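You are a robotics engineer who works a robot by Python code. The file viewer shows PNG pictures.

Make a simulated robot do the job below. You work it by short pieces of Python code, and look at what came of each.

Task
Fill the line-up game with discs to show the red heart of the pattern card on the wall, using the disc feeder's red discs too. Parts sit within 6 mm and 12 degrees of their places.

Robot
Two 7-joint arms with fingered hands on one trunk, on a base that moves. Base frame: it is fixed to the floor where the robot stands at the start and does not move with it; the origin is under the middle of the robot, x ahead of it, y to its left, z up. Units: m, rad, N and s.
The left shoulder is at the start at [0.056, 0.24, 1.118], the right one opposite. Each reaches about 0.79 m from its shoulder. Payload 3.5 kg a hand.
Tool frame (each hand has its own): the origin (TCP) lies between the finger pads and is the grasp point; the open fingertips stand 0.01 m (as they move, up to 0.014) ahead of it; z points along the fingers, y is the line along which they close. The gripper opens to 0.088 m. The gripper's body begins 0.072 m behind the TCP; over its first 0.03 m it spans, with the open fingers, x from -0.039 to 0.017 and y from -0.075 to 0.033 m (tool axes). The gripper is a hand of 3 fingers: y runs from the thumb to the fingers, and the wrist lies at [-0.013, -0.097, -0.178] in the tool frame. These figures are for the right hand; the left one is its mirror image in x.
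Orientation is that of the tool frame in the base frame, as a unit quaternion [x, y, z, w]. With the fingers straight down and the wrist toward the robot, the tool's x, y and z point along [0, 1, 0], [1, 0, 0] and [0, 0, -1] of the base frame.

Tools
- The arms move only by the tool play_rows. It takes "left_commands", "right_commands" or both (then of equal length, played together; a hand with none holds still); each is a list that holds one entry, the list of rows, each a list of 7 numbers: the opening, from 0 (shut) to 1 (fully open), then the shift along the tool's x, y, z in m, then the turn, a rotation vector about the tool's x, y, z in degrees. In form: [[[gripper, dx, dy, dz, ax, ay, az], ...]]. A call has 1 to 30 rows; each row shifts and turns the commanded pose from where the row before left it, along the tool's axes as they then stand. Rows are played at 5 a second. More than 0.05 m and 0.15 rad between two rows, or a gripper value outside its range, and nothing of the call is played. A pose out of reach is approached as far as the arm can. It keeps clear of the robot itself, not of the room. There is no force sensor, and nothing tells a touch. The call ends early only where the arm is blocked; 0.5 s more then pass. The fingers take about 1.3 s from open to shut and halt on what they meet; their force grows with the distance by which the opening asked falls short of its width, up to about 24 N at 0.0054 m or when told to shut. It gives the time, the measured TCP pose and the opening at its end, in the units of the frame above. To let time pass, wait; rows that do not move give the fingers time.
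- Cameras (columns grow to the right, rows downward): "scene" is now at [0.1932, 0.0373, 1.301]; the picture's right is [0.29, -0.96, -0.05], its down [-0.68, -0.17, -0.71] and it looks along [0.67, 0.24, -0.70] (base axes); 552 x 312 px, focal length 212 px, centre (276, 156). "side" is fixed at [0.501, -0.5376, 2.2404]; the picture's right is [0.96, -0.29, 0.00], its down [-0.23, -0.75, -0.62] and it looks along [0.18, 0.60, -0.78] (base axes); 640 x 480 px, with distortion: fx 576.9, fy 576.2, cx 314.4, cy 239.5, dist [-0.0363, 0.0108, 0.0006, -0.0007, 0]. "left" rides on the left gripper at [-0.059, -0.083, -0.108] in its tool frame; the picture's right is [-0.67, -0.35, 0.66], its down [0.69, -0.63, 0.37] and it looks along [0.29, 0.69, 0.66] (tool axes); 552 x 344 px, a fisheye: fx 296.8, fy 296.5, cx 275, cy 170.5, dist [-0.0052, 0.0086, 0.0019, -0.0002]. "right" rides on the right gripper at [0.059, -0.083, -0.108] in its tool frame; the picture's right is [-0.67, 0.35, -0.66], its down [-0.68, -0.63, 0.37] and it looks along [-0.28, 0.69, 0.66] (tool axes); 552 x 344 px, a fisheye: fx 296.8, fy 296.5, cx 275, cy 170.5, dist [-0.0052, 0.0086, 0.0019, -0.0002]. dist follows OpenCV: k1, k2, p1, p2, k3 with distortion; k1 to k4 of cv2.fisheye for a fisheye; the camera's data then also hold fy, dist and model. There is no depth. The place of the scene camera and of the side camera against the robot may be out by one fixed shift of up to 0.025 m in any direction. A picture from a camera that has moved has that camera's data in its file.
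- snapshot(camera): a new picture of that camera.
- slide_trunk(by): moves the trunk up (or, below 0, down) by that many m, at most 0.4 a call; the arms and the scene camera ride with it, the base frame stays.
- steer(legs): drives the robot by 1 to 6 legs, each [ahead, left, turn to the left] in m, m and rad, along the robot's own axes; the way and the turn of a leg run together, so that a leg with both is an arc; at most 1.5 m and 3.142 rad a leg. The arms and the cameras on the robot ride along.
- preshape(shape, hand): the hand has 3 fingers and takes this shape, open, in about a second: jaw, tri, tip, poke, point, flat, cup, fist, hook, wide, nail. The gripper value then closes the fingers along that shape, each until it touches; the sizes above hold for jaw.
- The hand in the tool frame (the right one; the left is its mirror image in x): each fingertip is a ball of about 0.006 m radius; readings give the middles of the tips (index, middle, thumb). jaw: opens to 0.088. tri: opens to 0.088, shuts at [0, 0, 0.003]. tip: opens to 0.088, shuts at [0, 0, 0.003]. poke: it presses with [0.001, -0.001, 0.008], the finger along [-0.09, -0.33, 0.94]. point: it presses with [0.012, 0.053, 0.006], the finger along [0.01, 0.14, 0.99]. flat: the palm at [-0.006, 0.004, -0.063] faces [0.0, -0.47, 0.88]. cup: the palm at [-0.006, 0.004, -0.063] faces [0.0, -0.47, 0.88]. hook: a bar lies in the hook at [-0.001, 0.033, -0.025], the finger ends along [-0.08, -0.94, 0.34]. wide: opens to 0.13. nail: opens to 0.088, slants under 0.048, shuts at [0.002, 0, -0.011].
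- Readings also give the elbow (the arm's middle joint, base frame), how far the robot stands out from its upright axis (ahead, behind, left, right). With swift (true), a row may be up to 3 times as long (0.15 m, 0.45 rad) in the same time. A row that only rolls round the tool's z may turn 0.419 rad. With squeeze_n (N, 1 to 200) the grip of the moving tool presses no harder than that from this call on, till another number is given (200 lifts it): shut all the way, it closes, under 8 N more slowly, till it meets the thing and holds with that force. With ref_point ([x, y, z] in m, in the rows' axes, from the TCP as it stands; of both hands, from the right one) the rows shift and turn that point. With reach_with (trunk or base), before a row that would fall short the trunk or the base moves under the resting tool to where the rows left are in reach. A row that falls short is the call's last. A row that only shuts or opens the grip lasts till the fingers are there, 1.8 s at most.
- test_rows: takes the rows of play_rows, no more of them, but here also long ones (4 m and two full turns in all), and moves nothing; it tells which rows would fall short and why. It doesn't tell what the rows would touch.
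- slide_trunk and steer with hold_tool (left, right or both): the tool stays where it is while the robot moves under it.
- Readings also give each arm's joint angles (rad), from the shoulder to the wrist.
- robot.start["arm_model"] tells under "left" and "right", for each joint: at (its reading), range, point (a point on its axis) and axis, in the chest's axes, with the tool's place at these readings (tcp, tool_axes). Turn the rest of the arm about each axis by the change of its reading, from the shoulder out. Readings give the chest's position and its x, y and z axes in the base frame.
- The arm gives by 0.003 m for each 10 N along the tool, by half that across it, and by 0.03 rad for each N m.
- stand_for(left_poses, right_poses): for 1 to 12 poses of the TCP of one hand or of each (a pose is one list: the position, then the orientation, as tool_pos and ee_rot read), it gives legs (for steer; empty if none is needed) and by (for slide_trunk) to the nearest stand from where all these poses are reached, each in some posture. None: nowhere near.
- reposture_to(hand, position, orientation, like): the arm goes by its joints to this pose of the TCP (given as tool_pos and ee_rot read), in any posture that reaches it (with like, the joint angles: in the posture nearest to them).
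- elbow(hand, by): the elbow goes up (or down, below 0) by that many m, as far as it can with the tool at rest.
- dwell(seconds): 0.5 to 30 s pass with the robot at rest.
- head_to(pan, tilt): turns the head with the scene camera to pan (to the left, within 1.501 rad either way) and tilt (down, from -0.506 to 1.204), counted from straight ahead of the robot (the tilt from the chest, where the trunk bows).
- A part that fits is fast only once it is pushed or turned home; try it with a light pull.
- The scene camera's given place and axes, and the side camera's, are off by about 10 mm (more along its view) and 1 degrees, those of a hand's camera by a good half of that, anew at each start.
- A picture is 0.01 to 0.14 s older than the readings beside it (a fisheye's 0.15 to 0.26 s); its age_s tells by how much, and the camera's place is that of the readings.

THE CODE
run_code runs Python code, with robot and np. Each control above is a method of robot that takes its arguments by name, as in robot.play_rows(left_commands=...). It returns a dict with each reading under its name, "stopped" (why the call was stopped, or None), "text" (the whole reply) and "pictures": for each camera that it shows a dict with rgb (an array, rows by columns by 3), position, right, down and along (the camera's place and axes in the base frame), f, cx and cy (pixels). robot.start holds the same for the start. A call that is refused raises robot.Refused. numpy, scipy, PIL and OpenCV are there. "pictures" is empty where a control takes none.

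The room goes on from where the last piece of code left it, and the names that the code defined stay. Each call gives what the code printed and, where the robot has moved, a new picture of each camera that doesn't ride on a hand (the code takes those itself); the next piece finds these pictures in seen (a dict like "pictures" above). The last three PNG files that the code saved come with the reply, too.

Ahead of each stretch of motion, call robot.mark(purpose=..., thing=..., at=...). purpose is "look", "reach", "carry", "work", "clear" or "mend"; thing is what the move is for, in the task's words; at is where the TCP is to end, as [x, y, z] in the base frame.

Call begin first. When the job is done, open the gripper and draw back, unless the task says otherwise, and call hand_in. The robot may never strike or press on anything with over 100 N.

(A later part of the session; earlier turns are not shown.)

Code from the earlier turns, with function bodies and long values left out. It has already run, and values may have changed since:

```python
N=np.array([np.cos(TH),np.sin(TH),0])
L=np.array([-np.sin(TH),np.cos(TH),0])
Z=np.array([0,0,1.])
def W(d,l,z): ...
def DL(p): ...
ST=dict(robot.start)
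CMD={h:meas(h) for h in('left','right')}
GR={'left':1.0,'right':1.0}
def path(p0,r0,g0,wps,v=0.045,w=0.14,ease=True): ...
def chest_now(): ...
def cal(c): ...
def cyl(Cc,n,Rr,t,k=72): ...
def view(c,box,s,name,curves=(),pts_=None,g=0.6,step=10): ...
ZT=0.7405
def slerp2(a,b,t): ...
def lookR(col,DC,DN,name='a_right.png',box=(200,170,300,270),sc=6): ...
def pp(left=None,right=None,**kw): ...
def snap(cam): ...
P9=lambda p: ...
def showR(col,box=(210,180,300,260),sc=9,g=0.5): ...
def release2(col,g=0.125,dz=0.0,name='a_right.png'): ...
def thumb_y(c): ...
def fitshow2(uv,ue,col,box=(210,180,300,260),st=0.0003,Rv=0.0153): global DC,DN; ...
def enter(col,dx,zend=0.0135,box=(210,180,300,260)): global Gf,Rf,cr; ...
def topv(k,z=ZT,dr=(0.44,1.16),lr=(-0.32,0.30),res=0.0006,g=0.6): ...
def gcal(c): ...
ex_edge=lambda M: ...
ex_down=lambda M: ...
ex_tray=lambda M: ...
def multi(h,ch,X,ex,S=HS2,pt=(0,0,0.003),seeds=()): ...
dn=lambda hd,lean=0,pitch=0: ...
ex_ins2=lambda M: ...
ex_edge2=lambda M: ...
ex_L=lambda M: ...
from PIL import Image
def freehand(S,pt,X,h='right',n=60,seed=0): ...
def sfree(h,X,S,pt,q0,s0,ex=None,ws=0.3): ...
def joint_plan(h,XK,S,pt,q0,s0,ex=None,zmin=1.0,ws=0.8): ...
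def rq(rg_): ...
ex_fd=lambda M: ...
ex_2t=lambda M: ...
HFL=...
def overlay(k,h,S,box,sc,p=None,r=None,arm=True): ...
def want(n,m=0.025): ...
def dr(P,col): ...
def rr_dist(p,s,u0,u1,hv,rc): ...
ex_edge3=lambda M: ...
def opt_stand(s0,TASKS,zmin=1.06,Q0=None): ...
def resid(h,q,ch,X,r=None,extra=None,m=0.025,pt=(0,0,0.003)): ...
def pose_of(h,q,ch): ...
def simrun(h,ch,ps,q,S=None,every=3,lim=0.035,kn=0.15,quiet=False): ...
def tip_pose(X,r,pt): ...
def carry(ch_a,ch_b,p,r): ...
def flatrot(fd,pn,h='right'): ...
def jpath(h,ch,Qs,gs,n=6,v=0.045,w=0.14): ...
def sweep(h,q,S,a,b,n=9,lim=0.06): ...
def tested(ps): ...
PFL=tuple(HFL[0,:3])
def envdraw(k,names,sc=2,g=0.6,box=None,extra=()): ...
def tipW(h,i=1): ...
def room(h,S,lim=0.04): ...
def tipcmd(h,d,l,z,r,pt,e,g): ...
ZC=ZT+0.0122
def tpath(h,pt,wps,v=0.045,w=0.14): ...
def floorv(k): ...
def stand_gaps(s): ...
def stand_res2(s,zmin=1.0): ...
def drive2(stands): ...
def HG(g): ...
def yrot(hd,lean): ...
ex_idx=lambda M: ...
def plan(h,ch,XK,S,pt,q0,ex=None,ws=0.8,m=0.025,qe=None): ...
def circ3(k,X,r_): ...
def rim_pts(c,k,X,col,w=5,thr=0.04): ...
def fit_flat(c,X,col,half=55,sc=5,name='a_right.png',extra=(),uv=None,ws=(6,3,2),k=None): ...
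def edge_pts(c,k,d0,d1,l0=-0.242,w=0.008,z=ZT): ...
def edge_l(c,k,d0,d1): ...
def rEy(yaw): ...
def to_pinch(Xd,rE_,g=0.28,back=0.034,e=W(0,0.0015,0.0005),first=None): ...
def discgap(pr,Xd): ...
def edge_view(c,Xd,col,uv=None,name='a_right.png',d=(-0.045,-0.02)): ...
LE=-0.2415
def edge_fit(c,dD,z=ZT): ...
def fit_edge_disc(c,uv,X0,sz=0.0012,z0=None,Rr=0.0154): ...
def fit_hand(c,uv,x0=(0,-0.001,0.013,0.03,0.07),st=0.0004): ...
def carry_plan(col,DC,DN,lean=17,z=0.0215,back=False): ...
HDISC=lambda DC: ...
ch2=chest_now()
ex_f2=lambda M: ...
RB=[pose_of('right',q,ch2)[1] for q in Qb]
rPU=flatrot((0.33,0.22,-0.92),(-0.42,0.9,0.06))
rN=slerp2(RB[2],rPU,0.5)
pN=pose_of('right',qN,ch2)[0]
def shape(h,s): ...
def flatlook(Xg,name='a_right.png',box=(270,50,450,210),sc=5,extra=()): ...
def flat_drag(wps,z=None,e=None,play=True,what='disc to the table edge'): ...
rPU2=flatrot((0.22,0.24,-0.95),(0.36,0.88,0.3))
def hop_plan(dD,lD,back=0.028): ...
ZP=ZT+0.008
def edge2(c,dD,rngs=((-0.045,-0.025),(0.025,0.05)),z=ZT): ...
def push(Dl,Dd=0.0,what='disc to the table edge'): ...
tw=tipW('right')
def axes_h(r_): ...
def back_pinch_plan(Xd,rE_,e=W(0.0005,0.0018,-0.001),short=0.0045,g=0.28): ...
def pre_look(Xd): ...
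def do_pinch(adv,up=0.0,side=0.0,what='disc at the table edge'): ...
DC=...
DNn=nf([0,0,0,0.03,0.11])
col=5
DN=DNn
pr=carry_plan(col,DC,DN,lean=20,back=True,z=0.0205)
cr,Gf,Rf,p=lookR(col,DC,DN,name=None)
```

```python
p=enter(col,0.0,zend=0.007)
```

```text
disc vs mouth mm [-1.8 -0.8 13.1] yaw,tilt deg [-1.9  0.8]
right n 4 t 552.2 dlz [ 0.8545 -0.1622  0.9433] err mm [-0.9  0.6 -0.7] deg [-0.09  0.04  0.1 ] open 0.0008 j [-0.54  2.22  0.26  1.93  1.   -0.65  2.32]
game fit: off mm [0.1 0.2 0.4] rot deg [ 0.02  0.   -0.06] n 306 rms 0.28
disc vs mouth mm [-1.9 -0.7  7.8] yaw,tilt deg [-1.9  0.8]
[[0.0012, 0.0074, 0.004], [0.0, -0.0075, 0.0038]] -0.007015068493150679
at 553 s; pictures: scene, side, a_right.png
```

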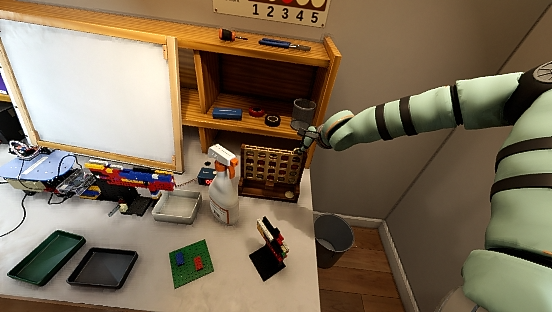

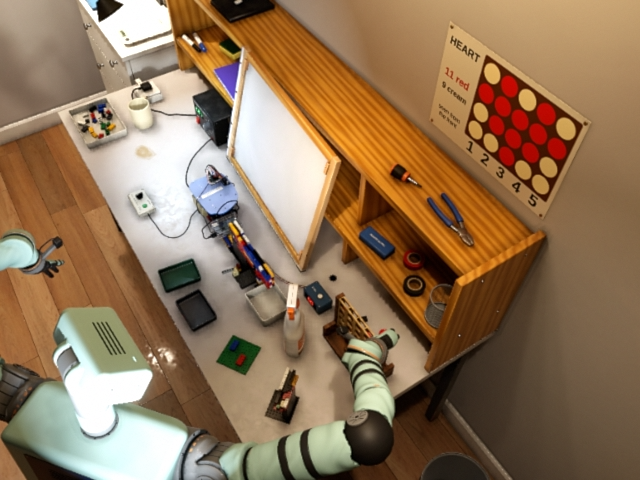

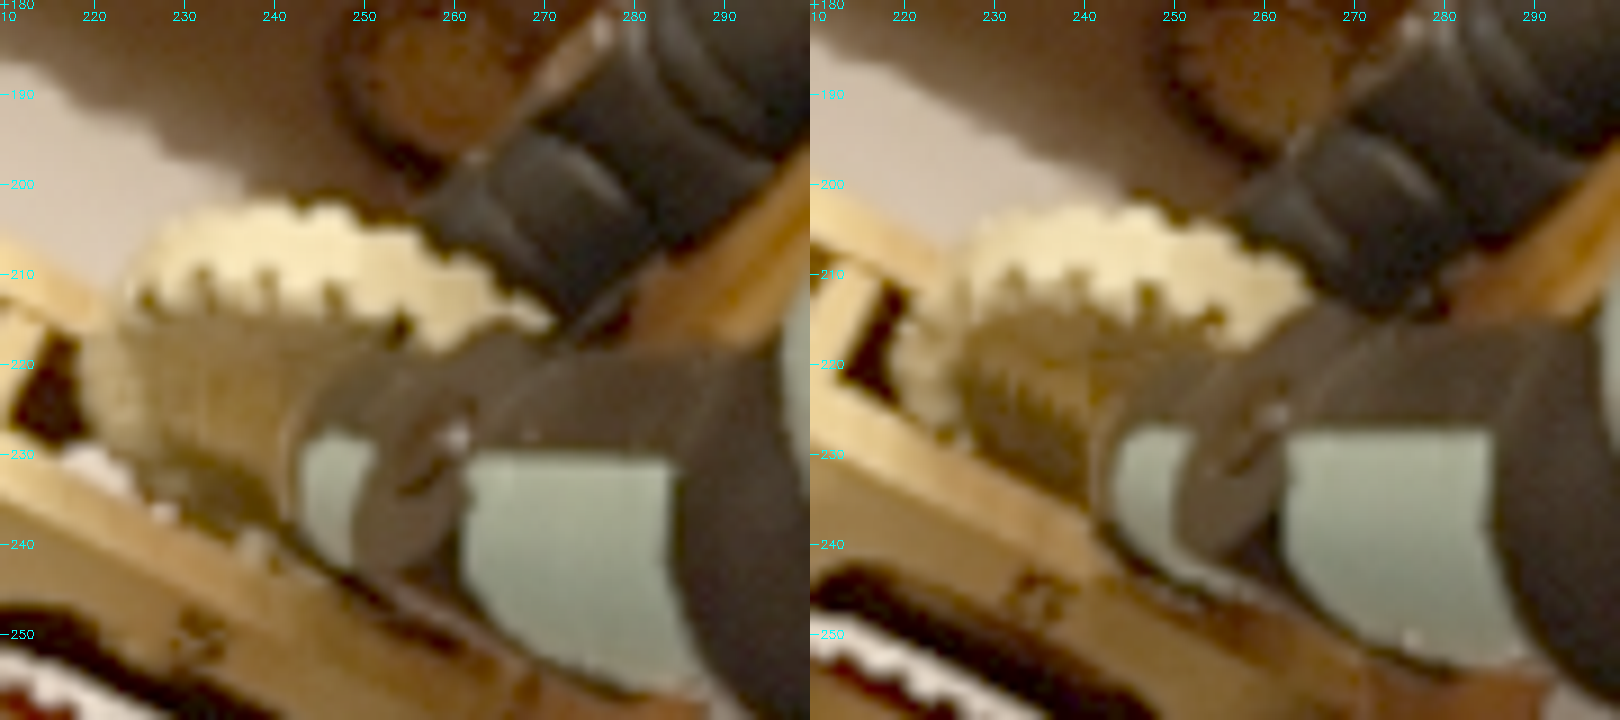

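```python
c=release2(col,g=0.17)
k=gcal(c); Image.fromarray(topv(k,z=ZT+0.005,dr=(0.98,1.12),lr=(-0.24,-0.1),res=0.00025,g=0.4)).save('a_2.png')
```

```text
game fit: off mm [0.1 0.3 0.3] rot deg [ 0.02  0.   -0.04] n 305 rms 0.29
[[0.0002, 0.0137, 0.003], [-0.0004, -0.0133, 0.0022]]
at 554 s; pictures: scene, side, a_right.png, a_2.png
```

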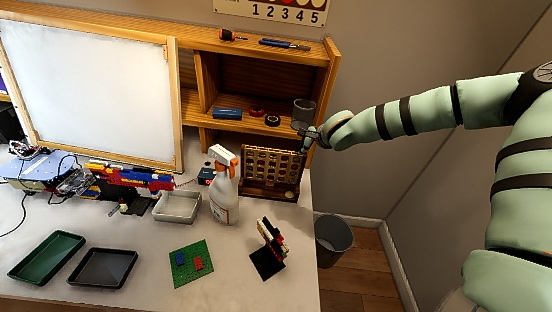

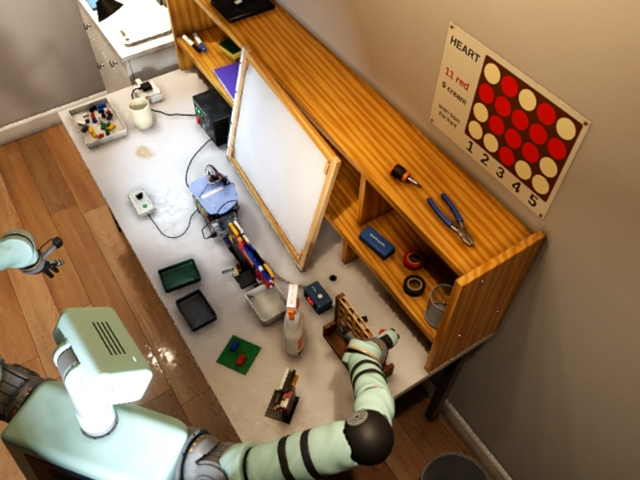

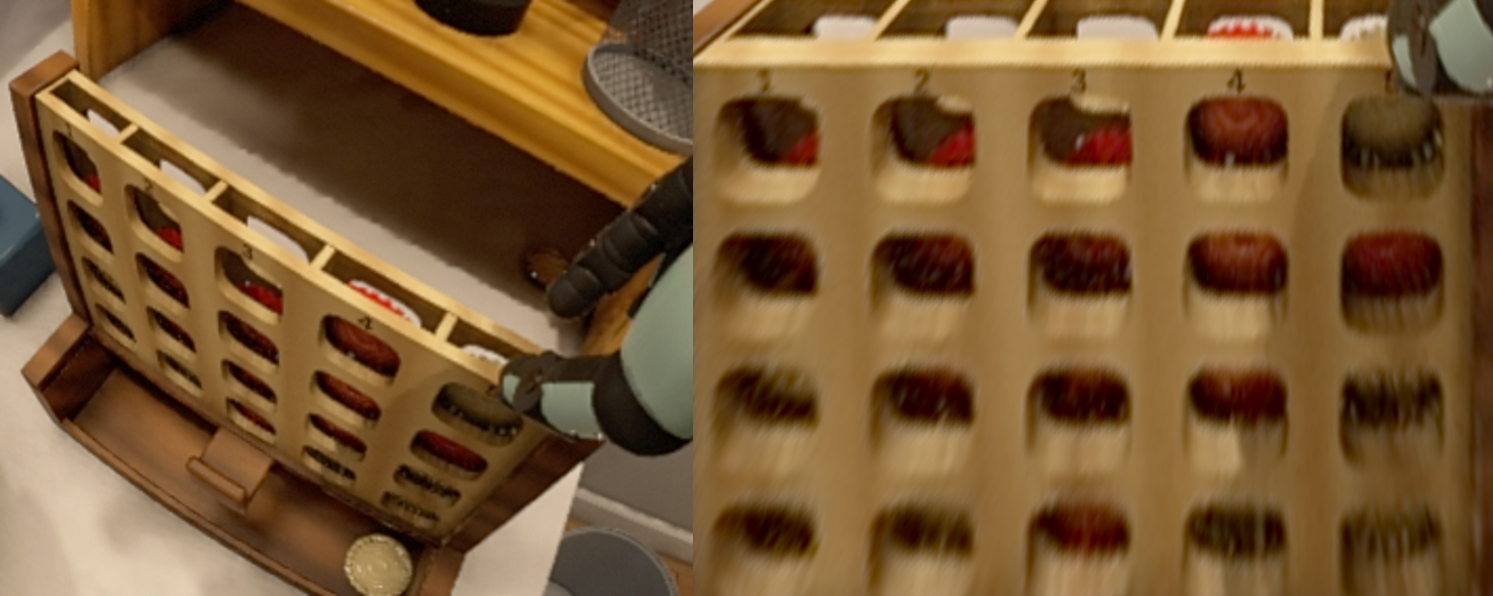

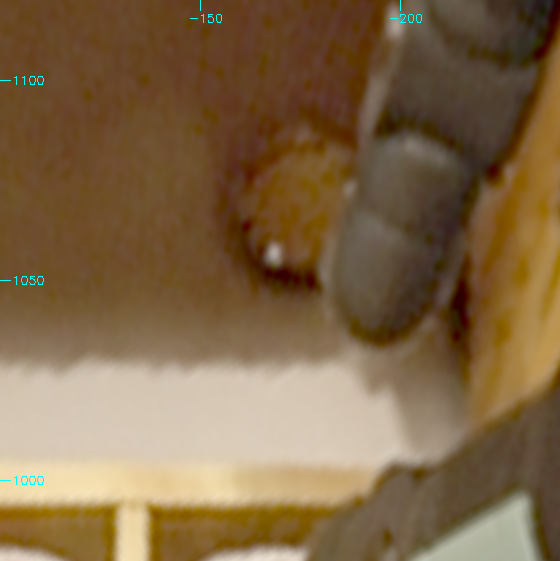

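```python
def down_beside(pE,rE_,g=0.17):
    p0,r0=CMD['right']; l0=DL(p0)[1]
    w=[(p0+0.026*Z-0.006*L,r0,g,0.02)]+([(W(0.853,(l0-0.205)/2,0.972),slerp2(r0,rE_,0.08),g)] if l0>-0.1 else [])+[(W(0.85,-0.215,0.965),slerp2(r0,rE_,0.22),g),(W(0.86,-0.258,0.92),slerp2(r0,rE_,0.55),g),(pE,rE_,g)]
    return path(p0,r0,GR['right'],w)
def planned(fn,start,g):
    sv=CMD['right'],GR['right']; CMD['right']=start[:2]; GR['right']=g
    try: return fn()
    finally: CMD['right'],GR['right']=sv
ps1=down_beside(pN,rN); Q=simrun('right',ch2,ps1,ST['right_joint angles'],HG(0.2),every=20,kn=0.05)
eF=W(0.001,0.002,-0.0012); zz=ZC-0.002
w2=[(W(0.944,-0.205,0.785)-eF,slerp2(rN,RB[2],0.8),1.0),(W(0.953,-0.14,0.775)-eF,RB[1],1.0),(W(0.9615,-0.083,0.762)-eF,RB[0],1.0,0.025)]
ps2=planned(lambda:tpath('right',PFL,w2),ps1[-1],1.0)+[tipcmd('right',0.962,-0.08,z,RB[0],PFL,eF,1.0) for z in(ZC+0.003,zz,zz,zz)]
Q=simrun('right',ch2,[(p+eF,a,b) for p,a,b in ps2],Q[-1],HFL,every=2,kn=0.05); print(tested({'right':ps1+ps2}))
```

```text
0 tcp [ 0.855 -0.166  0.967] q [-0.42  2.2   0.19  1.93  1.13 -0.67  2.19] elbow [ 0.59 -0.43  1.27] 
10 tcp [ 0.891 -0.244  0.875] q [ 0.46  1.49 -0.62  1.05  2.84 -1.22  1.26] elbow [ 0.62 -0.47  1.09] 
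least room {'grid': (27, 1, 0)}
0 tcp [ 0.895 -0.211  0.866] q [ 0.54  1.37 -0.58  0.97  2.79 -1.29  1.25] elbow [ 0.63 -0.44  1.06] 
2 tcp [ 0.9   -0.146  0.852] q [ 0.72  1.13 -0.51  0.72  2.69 -1.46  1.17] elbow [ 0.65 -0.38  1.02] 
4 tcp [ 0.909 -0.096  0.842] q [ 0.79  1.   -0.45  0.64  2.57 -1.39  1.18] elbow [ 0.65 -0.34  1.  ] 
6 tcp [ 0.913 -0.077  0.832] q [ 0.81  0.93 -0.38  0.6   2.5  -1.36  1.18] elbow [ 0.65 -0.33  0.99] 
8 tcp [ 0.913 -0.077  0.827] q [ 0.81  0.9  -0.32  0.57  2.44 -1.39  1.18] elbow [ 0.65 -0.32  0.99] 
9 tcp [ 0.913 -0.077  0.827] q [ 0.81  0.89 -0.29  0.57  2.42 -1.39  1.19] elbow [ 0.65 -0.32  0.99] 
least room {'panel': (19, 15, 3), 'footR': (29, 10, 8), 'board': (20, 12, 4), 'grid': (22, 11, 5), 'cup': (32, 15, 6)}
True
at 555 s; pictures: scene, side
```

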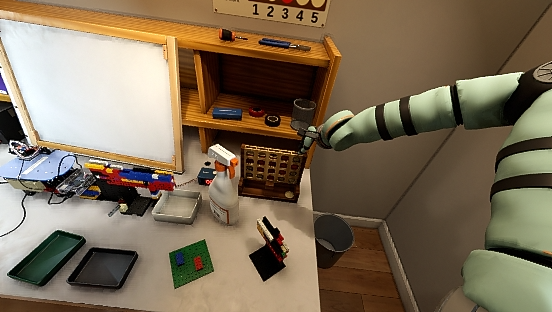

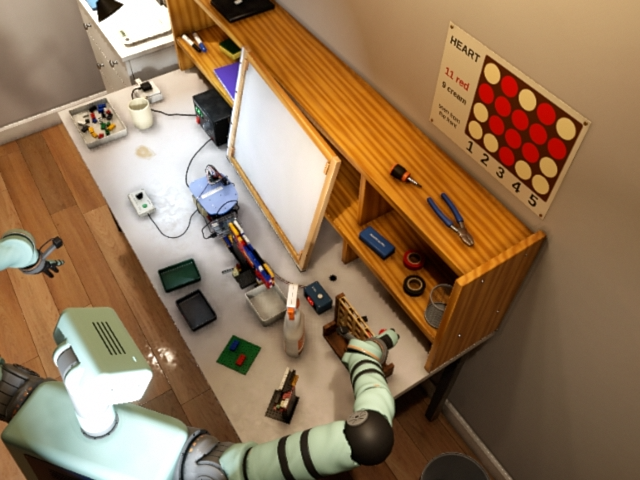

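```python
robot.mark(purpose='reach',thing='red disc behind the game',at=[float(a) for a in pN])
pp(right=ps1); shape('right','flat'); room('right',HFL); ch2=chest_now()
Q=simrun('right',ch2,[(p+eF,a,b) for p,a,b in ps2],ST['right_joint angles'],HFL,every=20,kn=0.05); print(tested({'right':ps2}))
```

```text
right n 11 t 557.5 dlz [ 0.891  -0.2431  0.8739] err mm [ 0.2  1.1 -1. ] deg [-0.02  0.    0.15] open 0.0142 j [ 0.44  1.49 -0.59  1.06  2.83 -1.22  1.26]
flat None 558.4 [[0.0084, 0.0769, -0.0157], [-0.0106, 0.0859, -0.0131], [0.0388, 0.0451, -0.0388]] [ 0.4  1.  -1.1]
q [ 0.44  1.49 -0.59  1.06  2.83 -1.22  1.26] z [-0.3   0.92 -0.26] y [ 0.52 -0.07 -0.85] {} elbow [ 0.616 -0.464  1.091]
0 tcp [ 0.895 -0.211  0.866] q [ 0.53  1.36 -0.55  0.97  2.77 -1.29  1.26] elbow [ 0.63 -0.44  1.06] 
9 tcp [ 0.913 -0.077  0.827] q [ 0.8   0.88 -0.28  0.56  2.41 -1.39  1.19] elbow [ 0.65 -0.32  0.99] 
least room {'panel': (19, 15, 3), 'footR': (29, 10, 8), 'board': (20, 12, 4), 'grid': (22, 11, 5), 'cup': (32, 15, 6)}
True
at 558 s; pictures: scene, side
```

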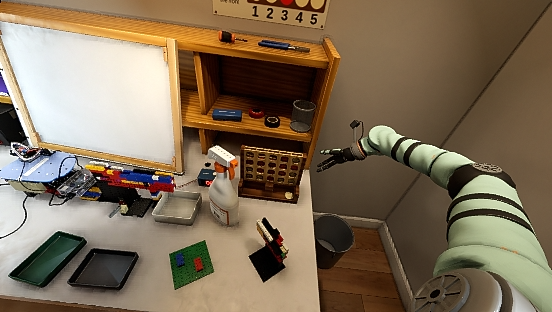

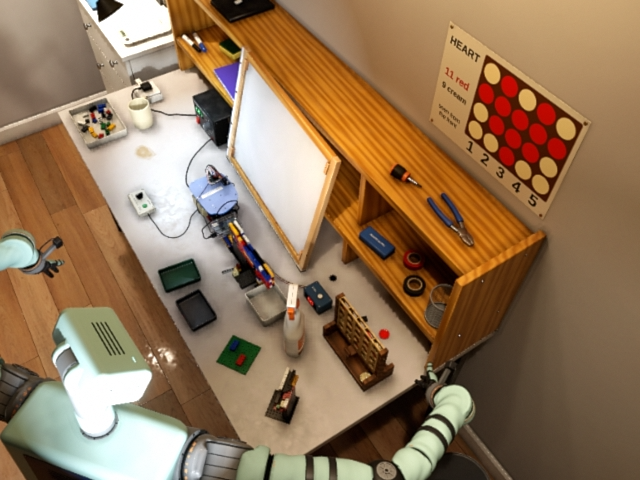

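```python
robot.mark(purpose='reach',thing='red disc behind the game',at=[float(a) for a in ps2[-1][0]])
pp(right=ps2); room('right',HFL); c=flatlook(W(0.961,-0.0735,ZT+0.0031))
```

```text
right n 10 t 560.9 dlz [ 0.9113 -0.0784  0.8284] err mm [-0.5  0.3  0.4] deg [-0.17  0.16 -0.25] open 0.0001 j [ 0.78  0.92 -0.32  0.62  2.45 -1.37  1.19]
q [ 0.78  0.92 -0.32  0.62  2.45 -1.37  1.19] z [-0.38  0.92 -0.06] y [ 0.56  0.18 -0.81] {'table': (37, 3), 'grid': (20, 11), 'footR': (29, 10), 'board': (27, 13), 'panel': (29, 12), 'cup': (36, 15)} elbow [ 0.643 -0.329  0.988]
tip [ 0.9601 -0.0778  0.7542] [-0.0072  0.0874 -0.0138]
at 561 s; pictures: scene, side, a_right.png
```

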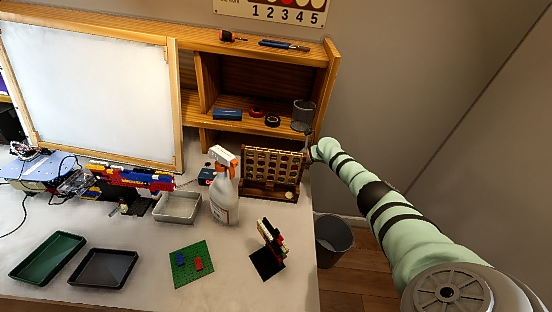

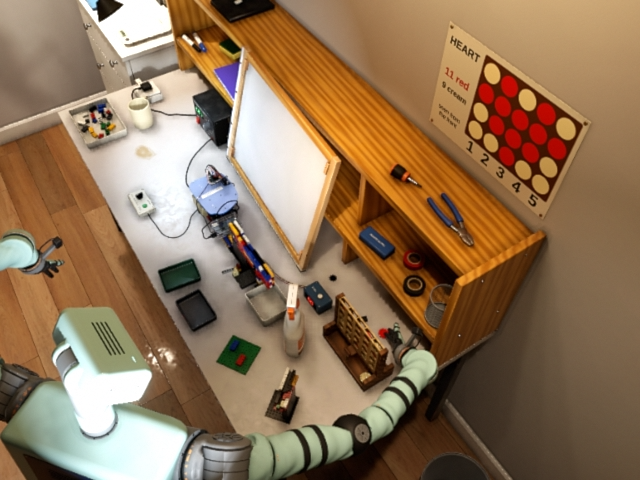

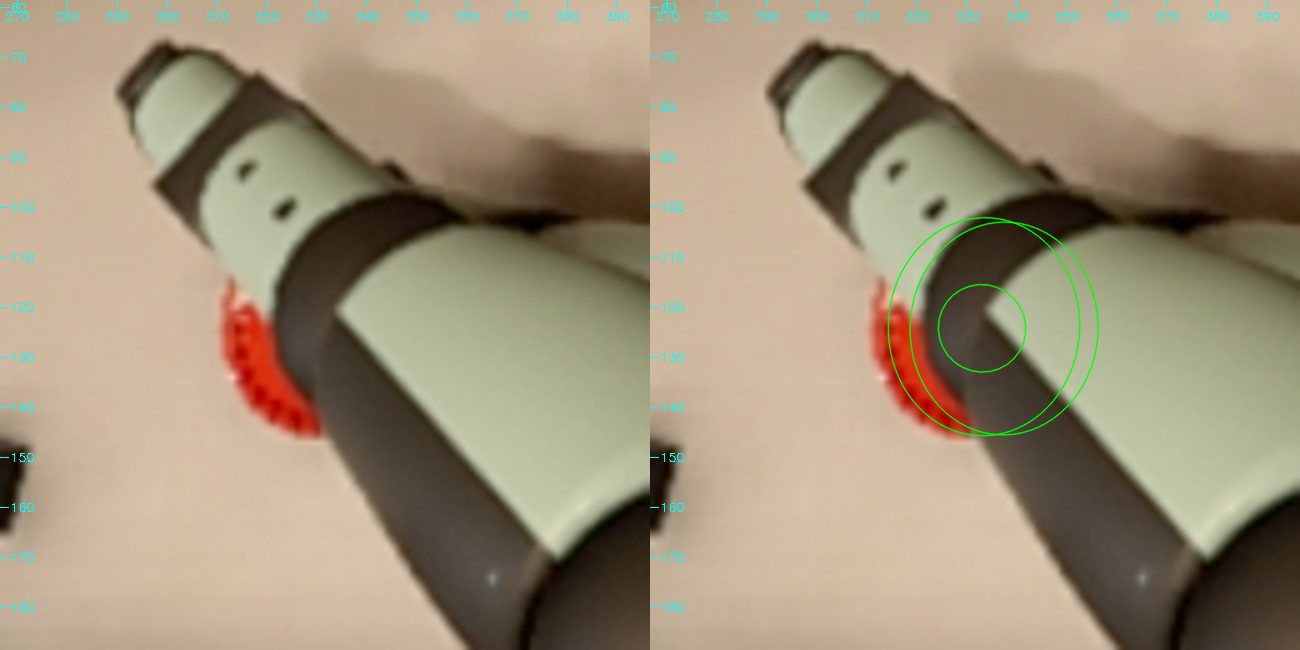

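```python
zz=ZC-0.0025
wp=[(0.953,-0.135,0.0,RB[1]),(0.947,-0.178,0.0003,slerp2(RB[2],rPU,0.3)),(0.942,-0.203,0.0006,slerp2(RB[2],rPU,0.8)),(0.935,-0.222,0.001,slerp2(rPU,rPU2,0.15))]
flat_drag(wp,what='red disc to the table edge'); c=flatlook(None,extra=[np.array([W(a,LE,ZT) for a in(0.88,0.99)])])
s2=snap('scene'); view(cal(s2),(290,160,325,195),20,'a_2.png',curves=[cyl(W(0.935,-0.22,ZT+0.0031),Z,0.0156,0.0062)[1]],g=0.8)
```

```text
least room {'grid': (22, 11, 0), 'footR': (19, 3, 5), 'board': (23, 12, 0), 'panel': (20, 15, 2), 'cup': (34, 15, 0)}
right n 12 t 564.4 dlz [ 0.9012 -0.1828  0.8255] err mm [-1.1  0.  -1.2] deg [-0.01  0.06  0.05] open 0.0001 j [ 0.44  1.29 -0.4   1.18  2.24 -1.08  1.76]
q [ 0.44  1.29 -0.4   1.18  2.24 -1.08  1.76] z [-0.13  0.93 -0.33] y [ 0.42 -0.25 -0.87] {'footR': (38, 0), 'panel': (29, 7)} elbow [ 0.618 -0.447  1.036]
tip [ 0.9325 -0.2231  0.7499] [-0.0096  0.0892 -0.0164]
at 564 s; pictures: scene, side, a_right.png, a_2.png
```

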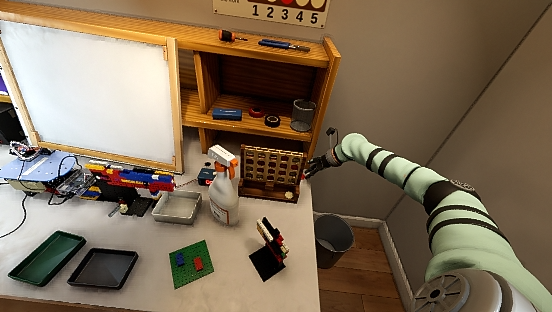

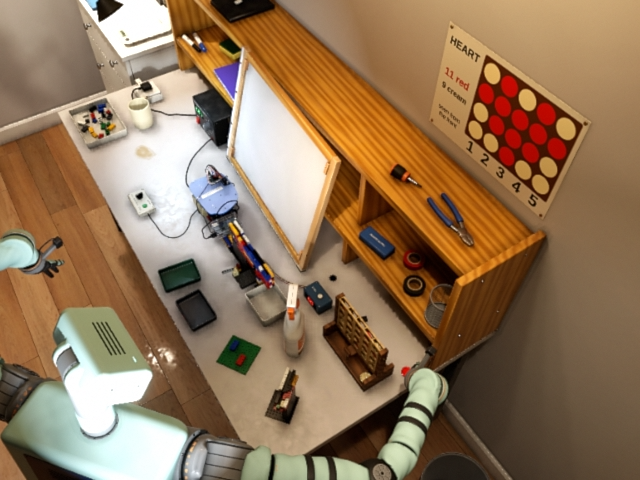

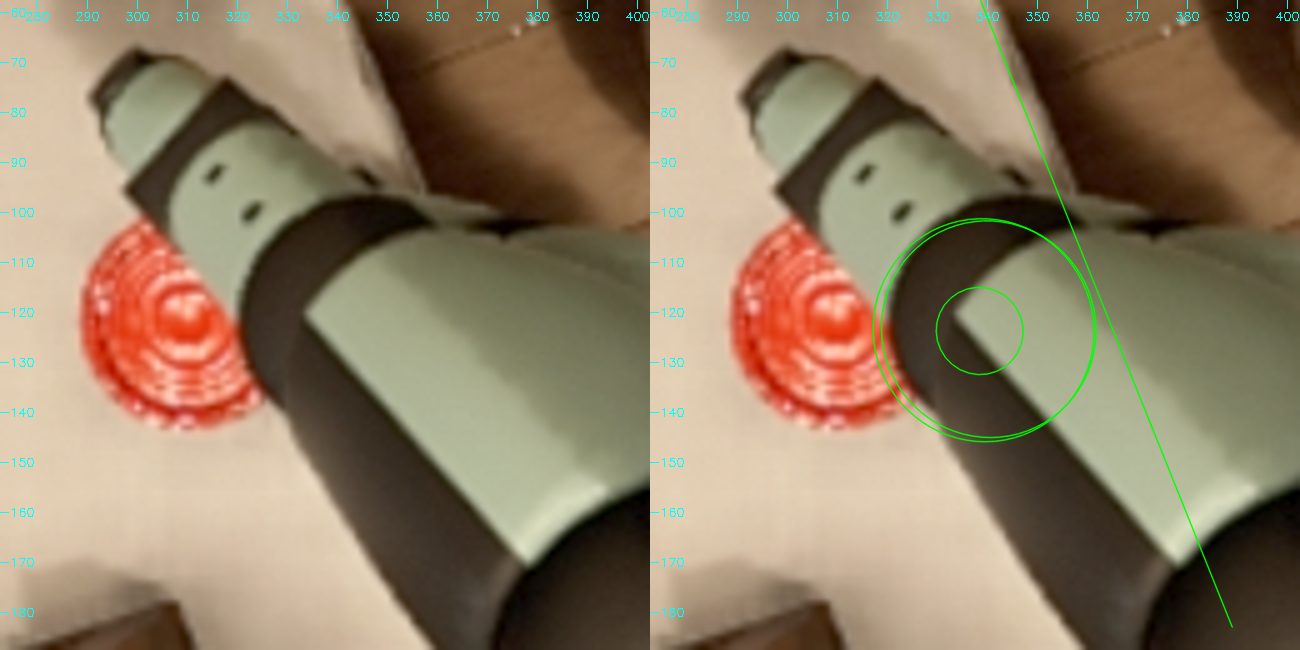

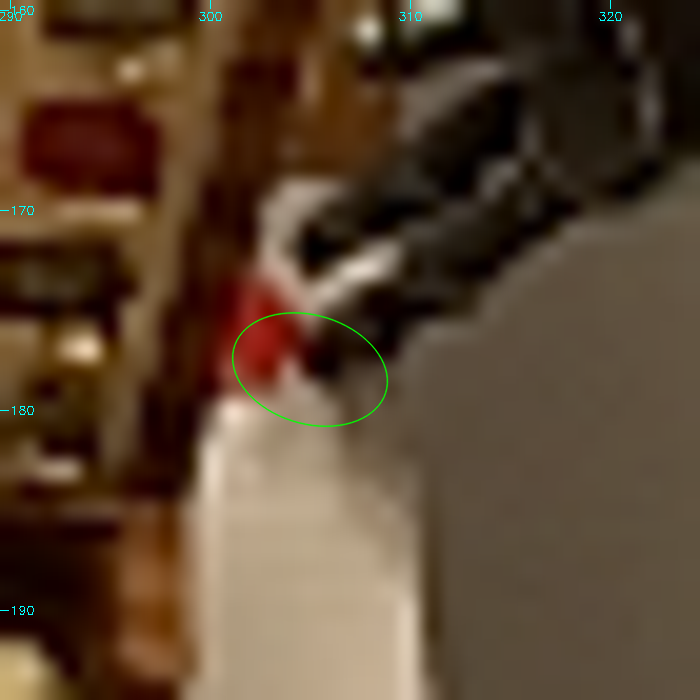

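```python
Xd=fit_flat(c,W(0.942,-0.204,ZT+0.0031),'red',half=35,sc=7); dD,lD=DL(Xd)[:2]
def hop_plan(dD,lD,back=0.027,r1=None):
    r1=r1 or rPU2; r0=CMD['right'][1]; t0_=CMD['right'][0]+r0.apply(PFL)
    w=[(np.r_[t0_[:2],0]+(ZC+0.007)*Z-eF[2]*Z,r0,1.0,0.012),(W(dD,lD+back-0.006,ZC+0.011)-eF,slerp2(r0,r1,0.8),1.0,0.02),(W(dD,lD+back,ZP+0.004)-eF,r1,1.0,0.015)]
    return tpath('right',PFL,w)+[tipcmd('right',dD,lD+back,ZP,r1,PFL,eF,1.0)]*3
eF=W(-0.001,0.001,-0.0012); rPU3=flatrot((0.3,0.24,-0.92),(0.2,0.92,0.3))
for r1 in(rPU2,rPU3):
    pr=hop_plan(dD,lD,r1=r1); Q=simrun('right',ch2,[(p+eF,a,b) for p,a,b in pr]+[(pr[-1][0]+eF-a*L,r1,1) for a in(0.02,0.04)],ST['right_joint angles'],HFL,quiet=True,kn=0.05)
```

```text
disc [ 0.9419 -0.2046  0.7436] 39
least room {'panel': (11, 15, 4), 'footR': (13, 3, 6), 'grid': (22, 11, 5), 'board': (34, 9, 4)}
least room {'panel': (17, 7, 8), 'footR': (9, 3, 7), 'grid': (14, 11, 7)}
at 564 s; pictures: a_right.png
```

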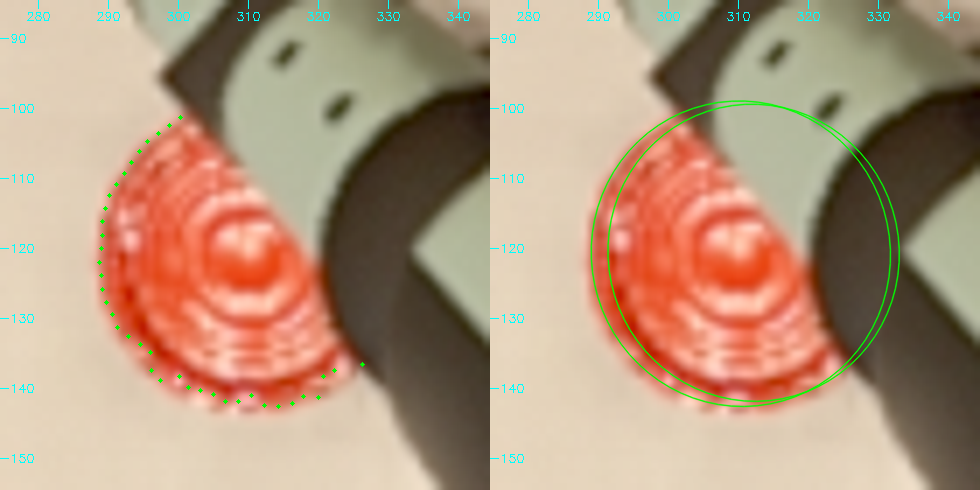

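```python
for f_,p_ in(((0.22,0.36,-0.9),(0.3,0.86,0.4)),((0.24,0.38,-0.89),(0.2,0.88,0.4)),((0.2,0.4,-0.89),(0.25,0.86,0.44))):
    r1=flatrot(f_,p_); pr=hop_plan(dD+0.002,lD,r1=r1); Q=simrun('right',ch2,[(p+eF,a,b) for p,a,b in pr]+[(pr[-1][0]+eF-a*L-0.15*a*N,r1,1) for a in(0.02,0.04)],ST['right_joint angles'],HFL,quiet=True,kn=0.05); print(DL(r1.apply(HFL[1,:3]-HFL[0,:3])).round(4))
```

```text
least room {'panel': (13, 7, 4), 'footR': (16, 3, 7), 'board': (32, 9, 4), 'table': (32, 4, 10)}
[ 0.0162 -0.0091  0.0093]
least room {'panel': (14, 7, 4), 'footR': (16, 3, 6), 'board': (34, 9, 4), 'table': (33, 4, 8)}
[ 0.0164 -0.0076  0.0103]
least room {'panel': (12, 7, 4), 'footR': (18, 3, 6), 'board': (31, 9, 4), 'table': (32, 4, 9)}
[ 0.0167 -0.0084  0.0091]
at 564 s; pictures: none, as the robot has not moved
```

```python
rPU3=flatrot((0.24,0.38,-0.89),(0.2,0.88,0.4)); pr=hop_plan(dD+0.0008,lD,r1=rPU3)[:-2]; pl_=pr[-1][0]; pr+=[(pl_-a*L,rPU3,1.0) for a in(0.003,0.012,0.019,0.022,0.022,0.022)]
def push_look(col,guess=None):
    global c,tw
    c=snap('right'); tw=tipW('right'); print('tip',DL(tw).round(4),c['tips'][1]); edge2(c,DL(tw)[0])
    return fit_flat(c,np.r_[(tw-0.0225*L)[:2],ZT+0.0031] if guess is None else guess,col,half=35,sc=9,extra=[np.array([W(a,-0.242,ZT) for a in(0.9,0.97)])],uv=None if col=='red' else [])
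if tested({'right':pr}):
    robot.mark(purpose='carry',thing='red disc to the table edge',at=[float(a) for a in pr[-1][0]])
    pp(right=pr); Xd=push_look('red')
```

```text
right n 13 t 567.1 dlz [ 0.9457 -0.1773  0.8373] err mm [-1.   1.9 -0.5] deg [ 0.15 -0.15  0.09] open 0.0001 j [ 0.41  1.22 -0.34  1.1   2.36 -0.88  2.05]
tip [ 0.9426 -0.1971  0.7483] [-0.0096  0.0892 -0.0164]
edge steps [[np.float64(-241.7), np.float64(-247.9)], [np.float64(-242.6), np.float64(-248.2)]]
disc [ 0.9426 -0.2196  0.7436] 2
at 567 s; pictures: scene, side, a_right.png
```

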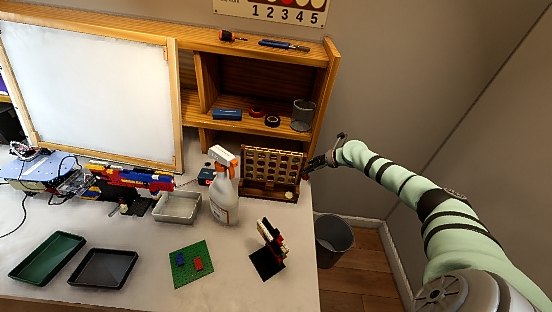

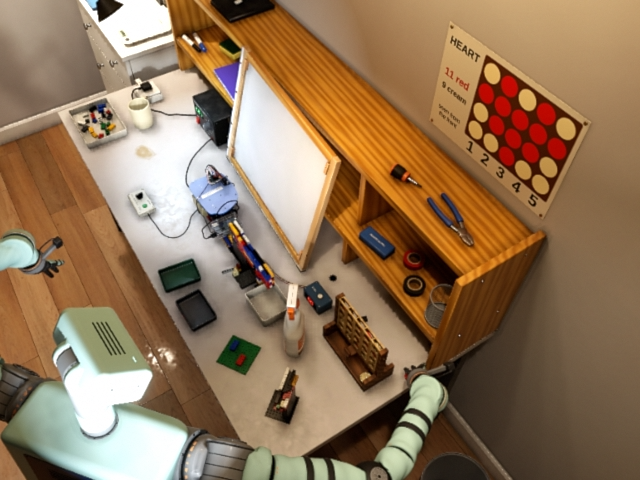

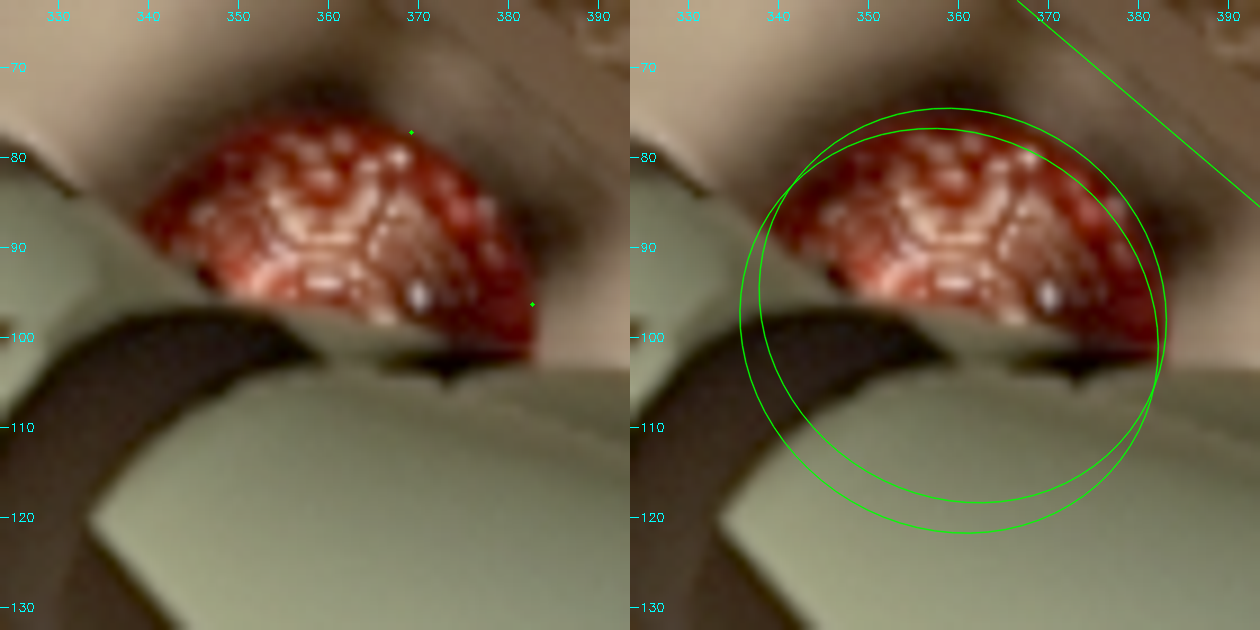

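```python
push(0.0183,0.0003,'red disc to the table edge'); Xd=push_look('red')
```

```text
right n 6 t 568.4 dlz [ 0.946  -0.1958  0.8362] err mm [-1.1  1.7 -1.6] deg [ 0.16 -0.31  0.09] open 0.0001 j [ 0.38  1.22 -0.3   1.08  2.4  -0.92  2.01]
tip [ 0.9429 -0.2156  0.7472] [-0.0096  0.0892 -0.0164]
edge steps [[np.float64(-237.4), np.float64(-239.2), np.float64(-241.7), np.float64(-242.7), np.float64(-246.4)], [np.float64(-241.8), np.float64(-249.6)]]
disc [ 0.9429 -0.2381  0.7436] 1
at 568 s; pictures: scene, side, a_right.png
```

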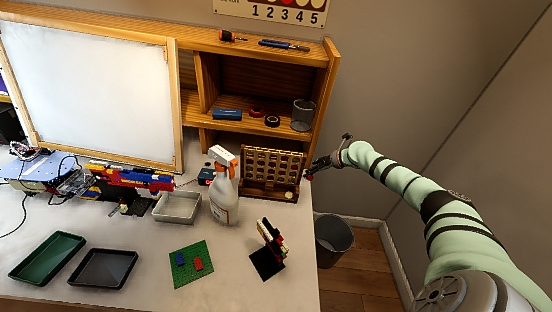

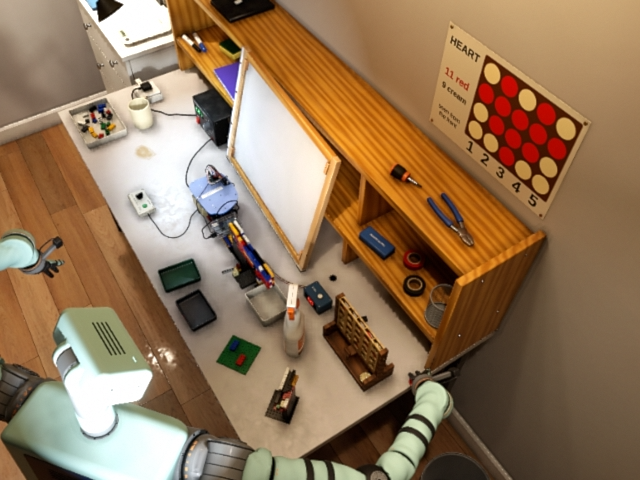

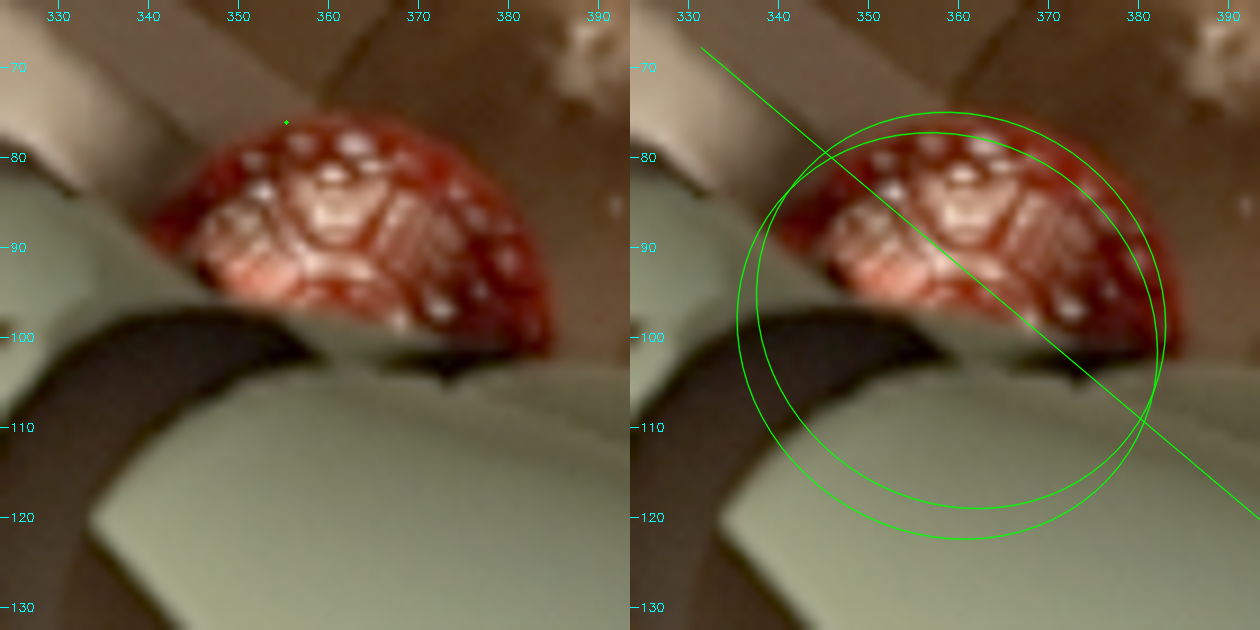

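```python
Xd=fit_flat(c,Xd,'red',uv=[(339.8,88),(345,81.5),(352,77),(360,75),(368,76),(375,79.5),(381,86),(384.3,94),(385,101)],half=35,sc=9,extra=[np.array([W(a,-0.2418,ZT) for a in(0.9,0.97)])])
if DL(Xd)[1]>-0.2403:
    p0,r0=CMD['right']; pr=[(p0+0.004*L+0.002*Z,r0,1.0),(p0+0.004*L+0.016*Z-0.006*N,r0,1.0)]
    robot.mark(purpose='reach',thing='red disc at the table edge',at=[float(a) for a in Xd-0.012*L])
    pp(right=pr); shape('right','tip'); rE2=rEy(26); pr=back_pinch_plan(Xd,rE2,e=W(-0.0008,0.001,-0.0018)); print(discgap(pr,Xd)); Q=simrun('right',ch2,pr,ST['right_joint angles'],HG(0.4),every=20,kn=0.05)
```

```text
disc [ 0.9418 -0.239   0.7436] 9
right n 2 t 569.3 dlz [ 0.9398 -0.1906  0.8535] err mm [-1.2  2.9 -0.3] deg [ 0.07 -0.24  0.16] open 0.0001 j [ 0.35  1.28 -0.31  1.17  2.39 -0.87  2.07]
tip None 570.2 [[-0.0005, 0.05, 0.001], [-0.0079, -0.0032, -0.0369], [0.0073, -0.0437, 0.0025]] [-0.8  3.  -0.8]
[(46, 53), (46, 54), (30, 40), (21, 30), (17, 24), (10, 16), (5, 4), (5, 4), (5, 4), (5, 4)]
0 tcp [ 0.934 -0.233  0.847] q [ 0.22  1.29 -0.23  1.18  2.44 -0.89  2.05] elbow [ 0.59 -0.48  1.03] 
9 tcp [ 0.938 -0.256  0.747] q [ 0.3   1.   -0.1   0.86  2.28 -1.    2.01] elbow [ 0.59 -0.44  0.96] 
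least room {}
at 570 s; pictures: scene, side, a_right.png
```

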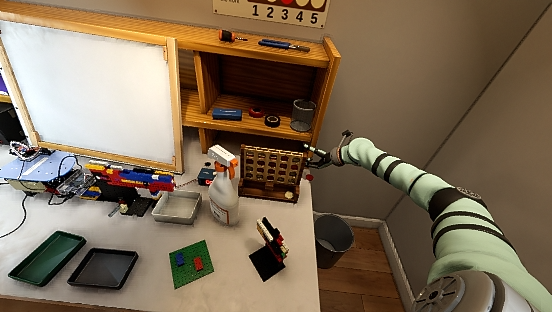

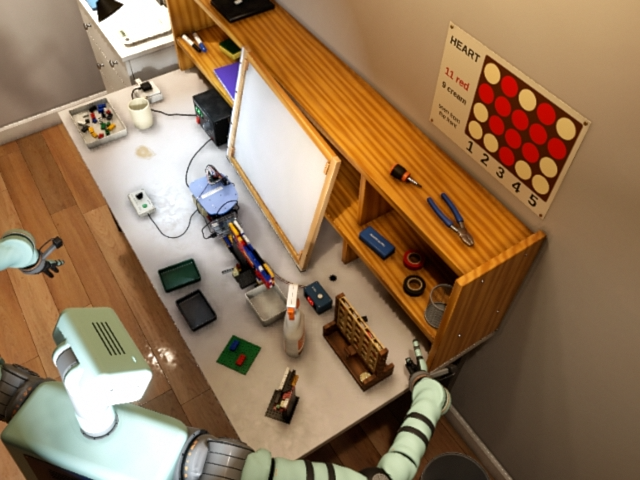

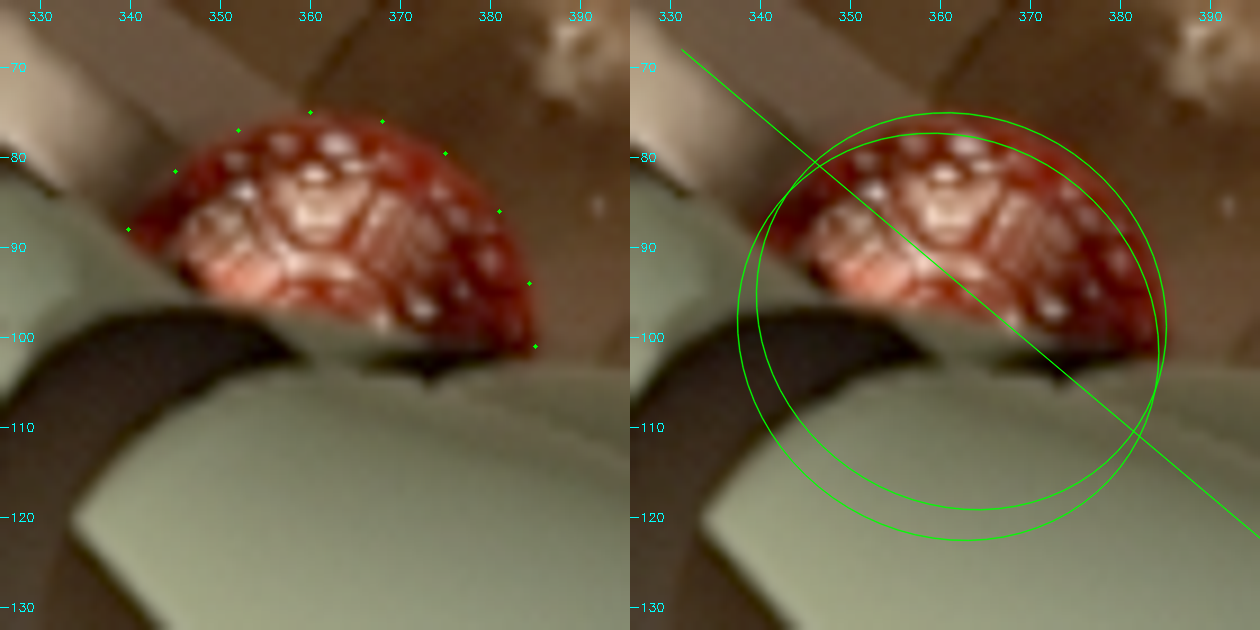

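```python
if tested({'right':pr}):
    robot.mark(purpose='reach',thing='red disc at the table edge',at=[float(a) for a in pr[-1][0]])
    pp(right=pr,squeeze_n=10); c=pre_look(Xd)
```

```text
right n 10 t 572.3 dlz [ 0.9362 -0.2543  0.7449] err mm [-1.4  1.6 -1.7] deg [-0.06  0.   -0.09] open 0.0255 j [ 0.31  1.08 -0.26  0.87  2.45 -0.92  1.94]
tips [[-0.0004, 0.018, 0.0028], [-0.0003, -0.0197, 0.0017]] expected in tool [-1.7  0.3 16.3]
at 572 s; pictures: scene, side, a_right.png
```

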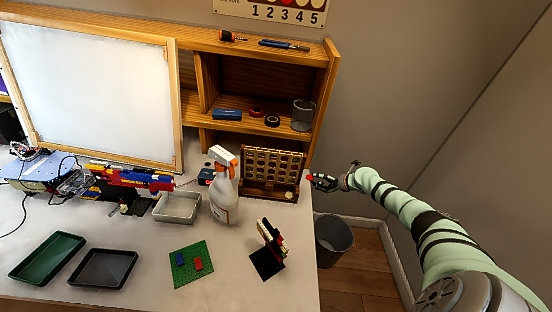

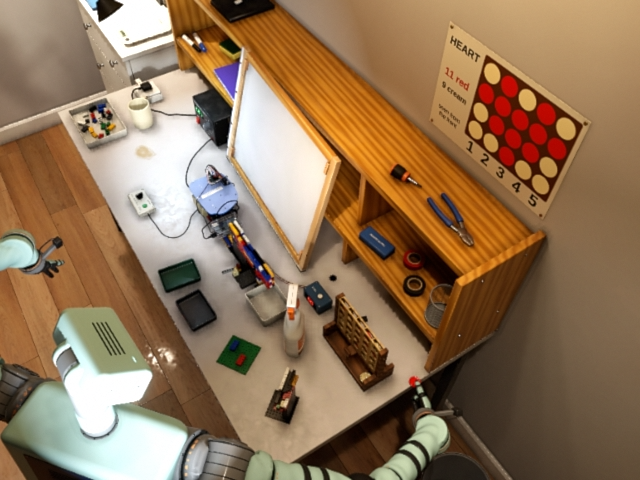

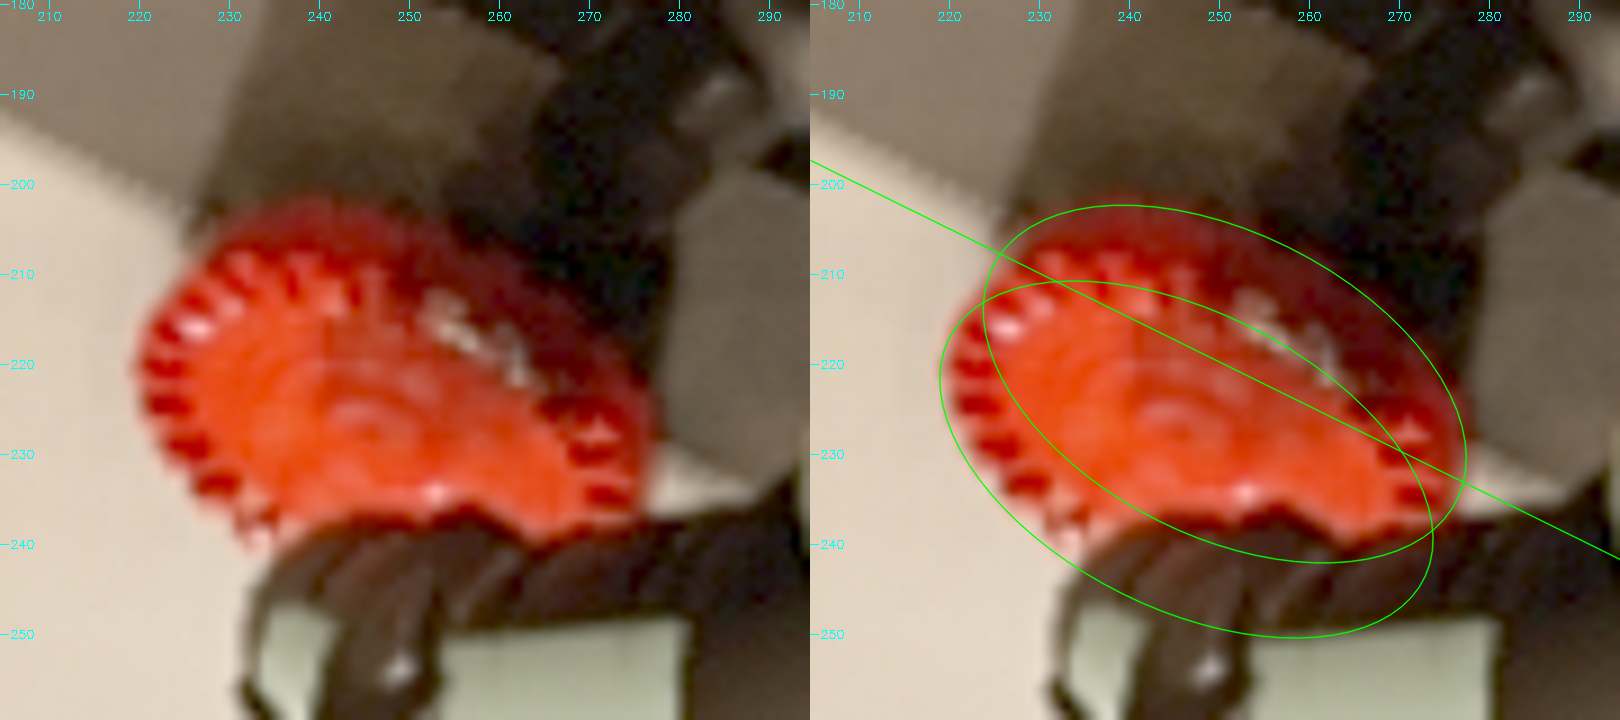

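```python
c=do_pinch(0.004,0.0,0.0005,'red disc at the table edge')
```

```text
right n 3 t 574.5 dlz [ 0.9389 -0.2523  0.743 ] err mm [-0.9  0.3 -3.6] deg [-0.3  -0.09 -0.03] open 0.003 j [ 0.32  1.07 -0.27  0.86  2.44 -0.92  1.95]
[[0.0014, 0.0061, 0.0035], [-0.0002, -0.0077, 0.0016]] -0.010243890034364265
at 575 s; pictures: scene, side, a_right.png
```

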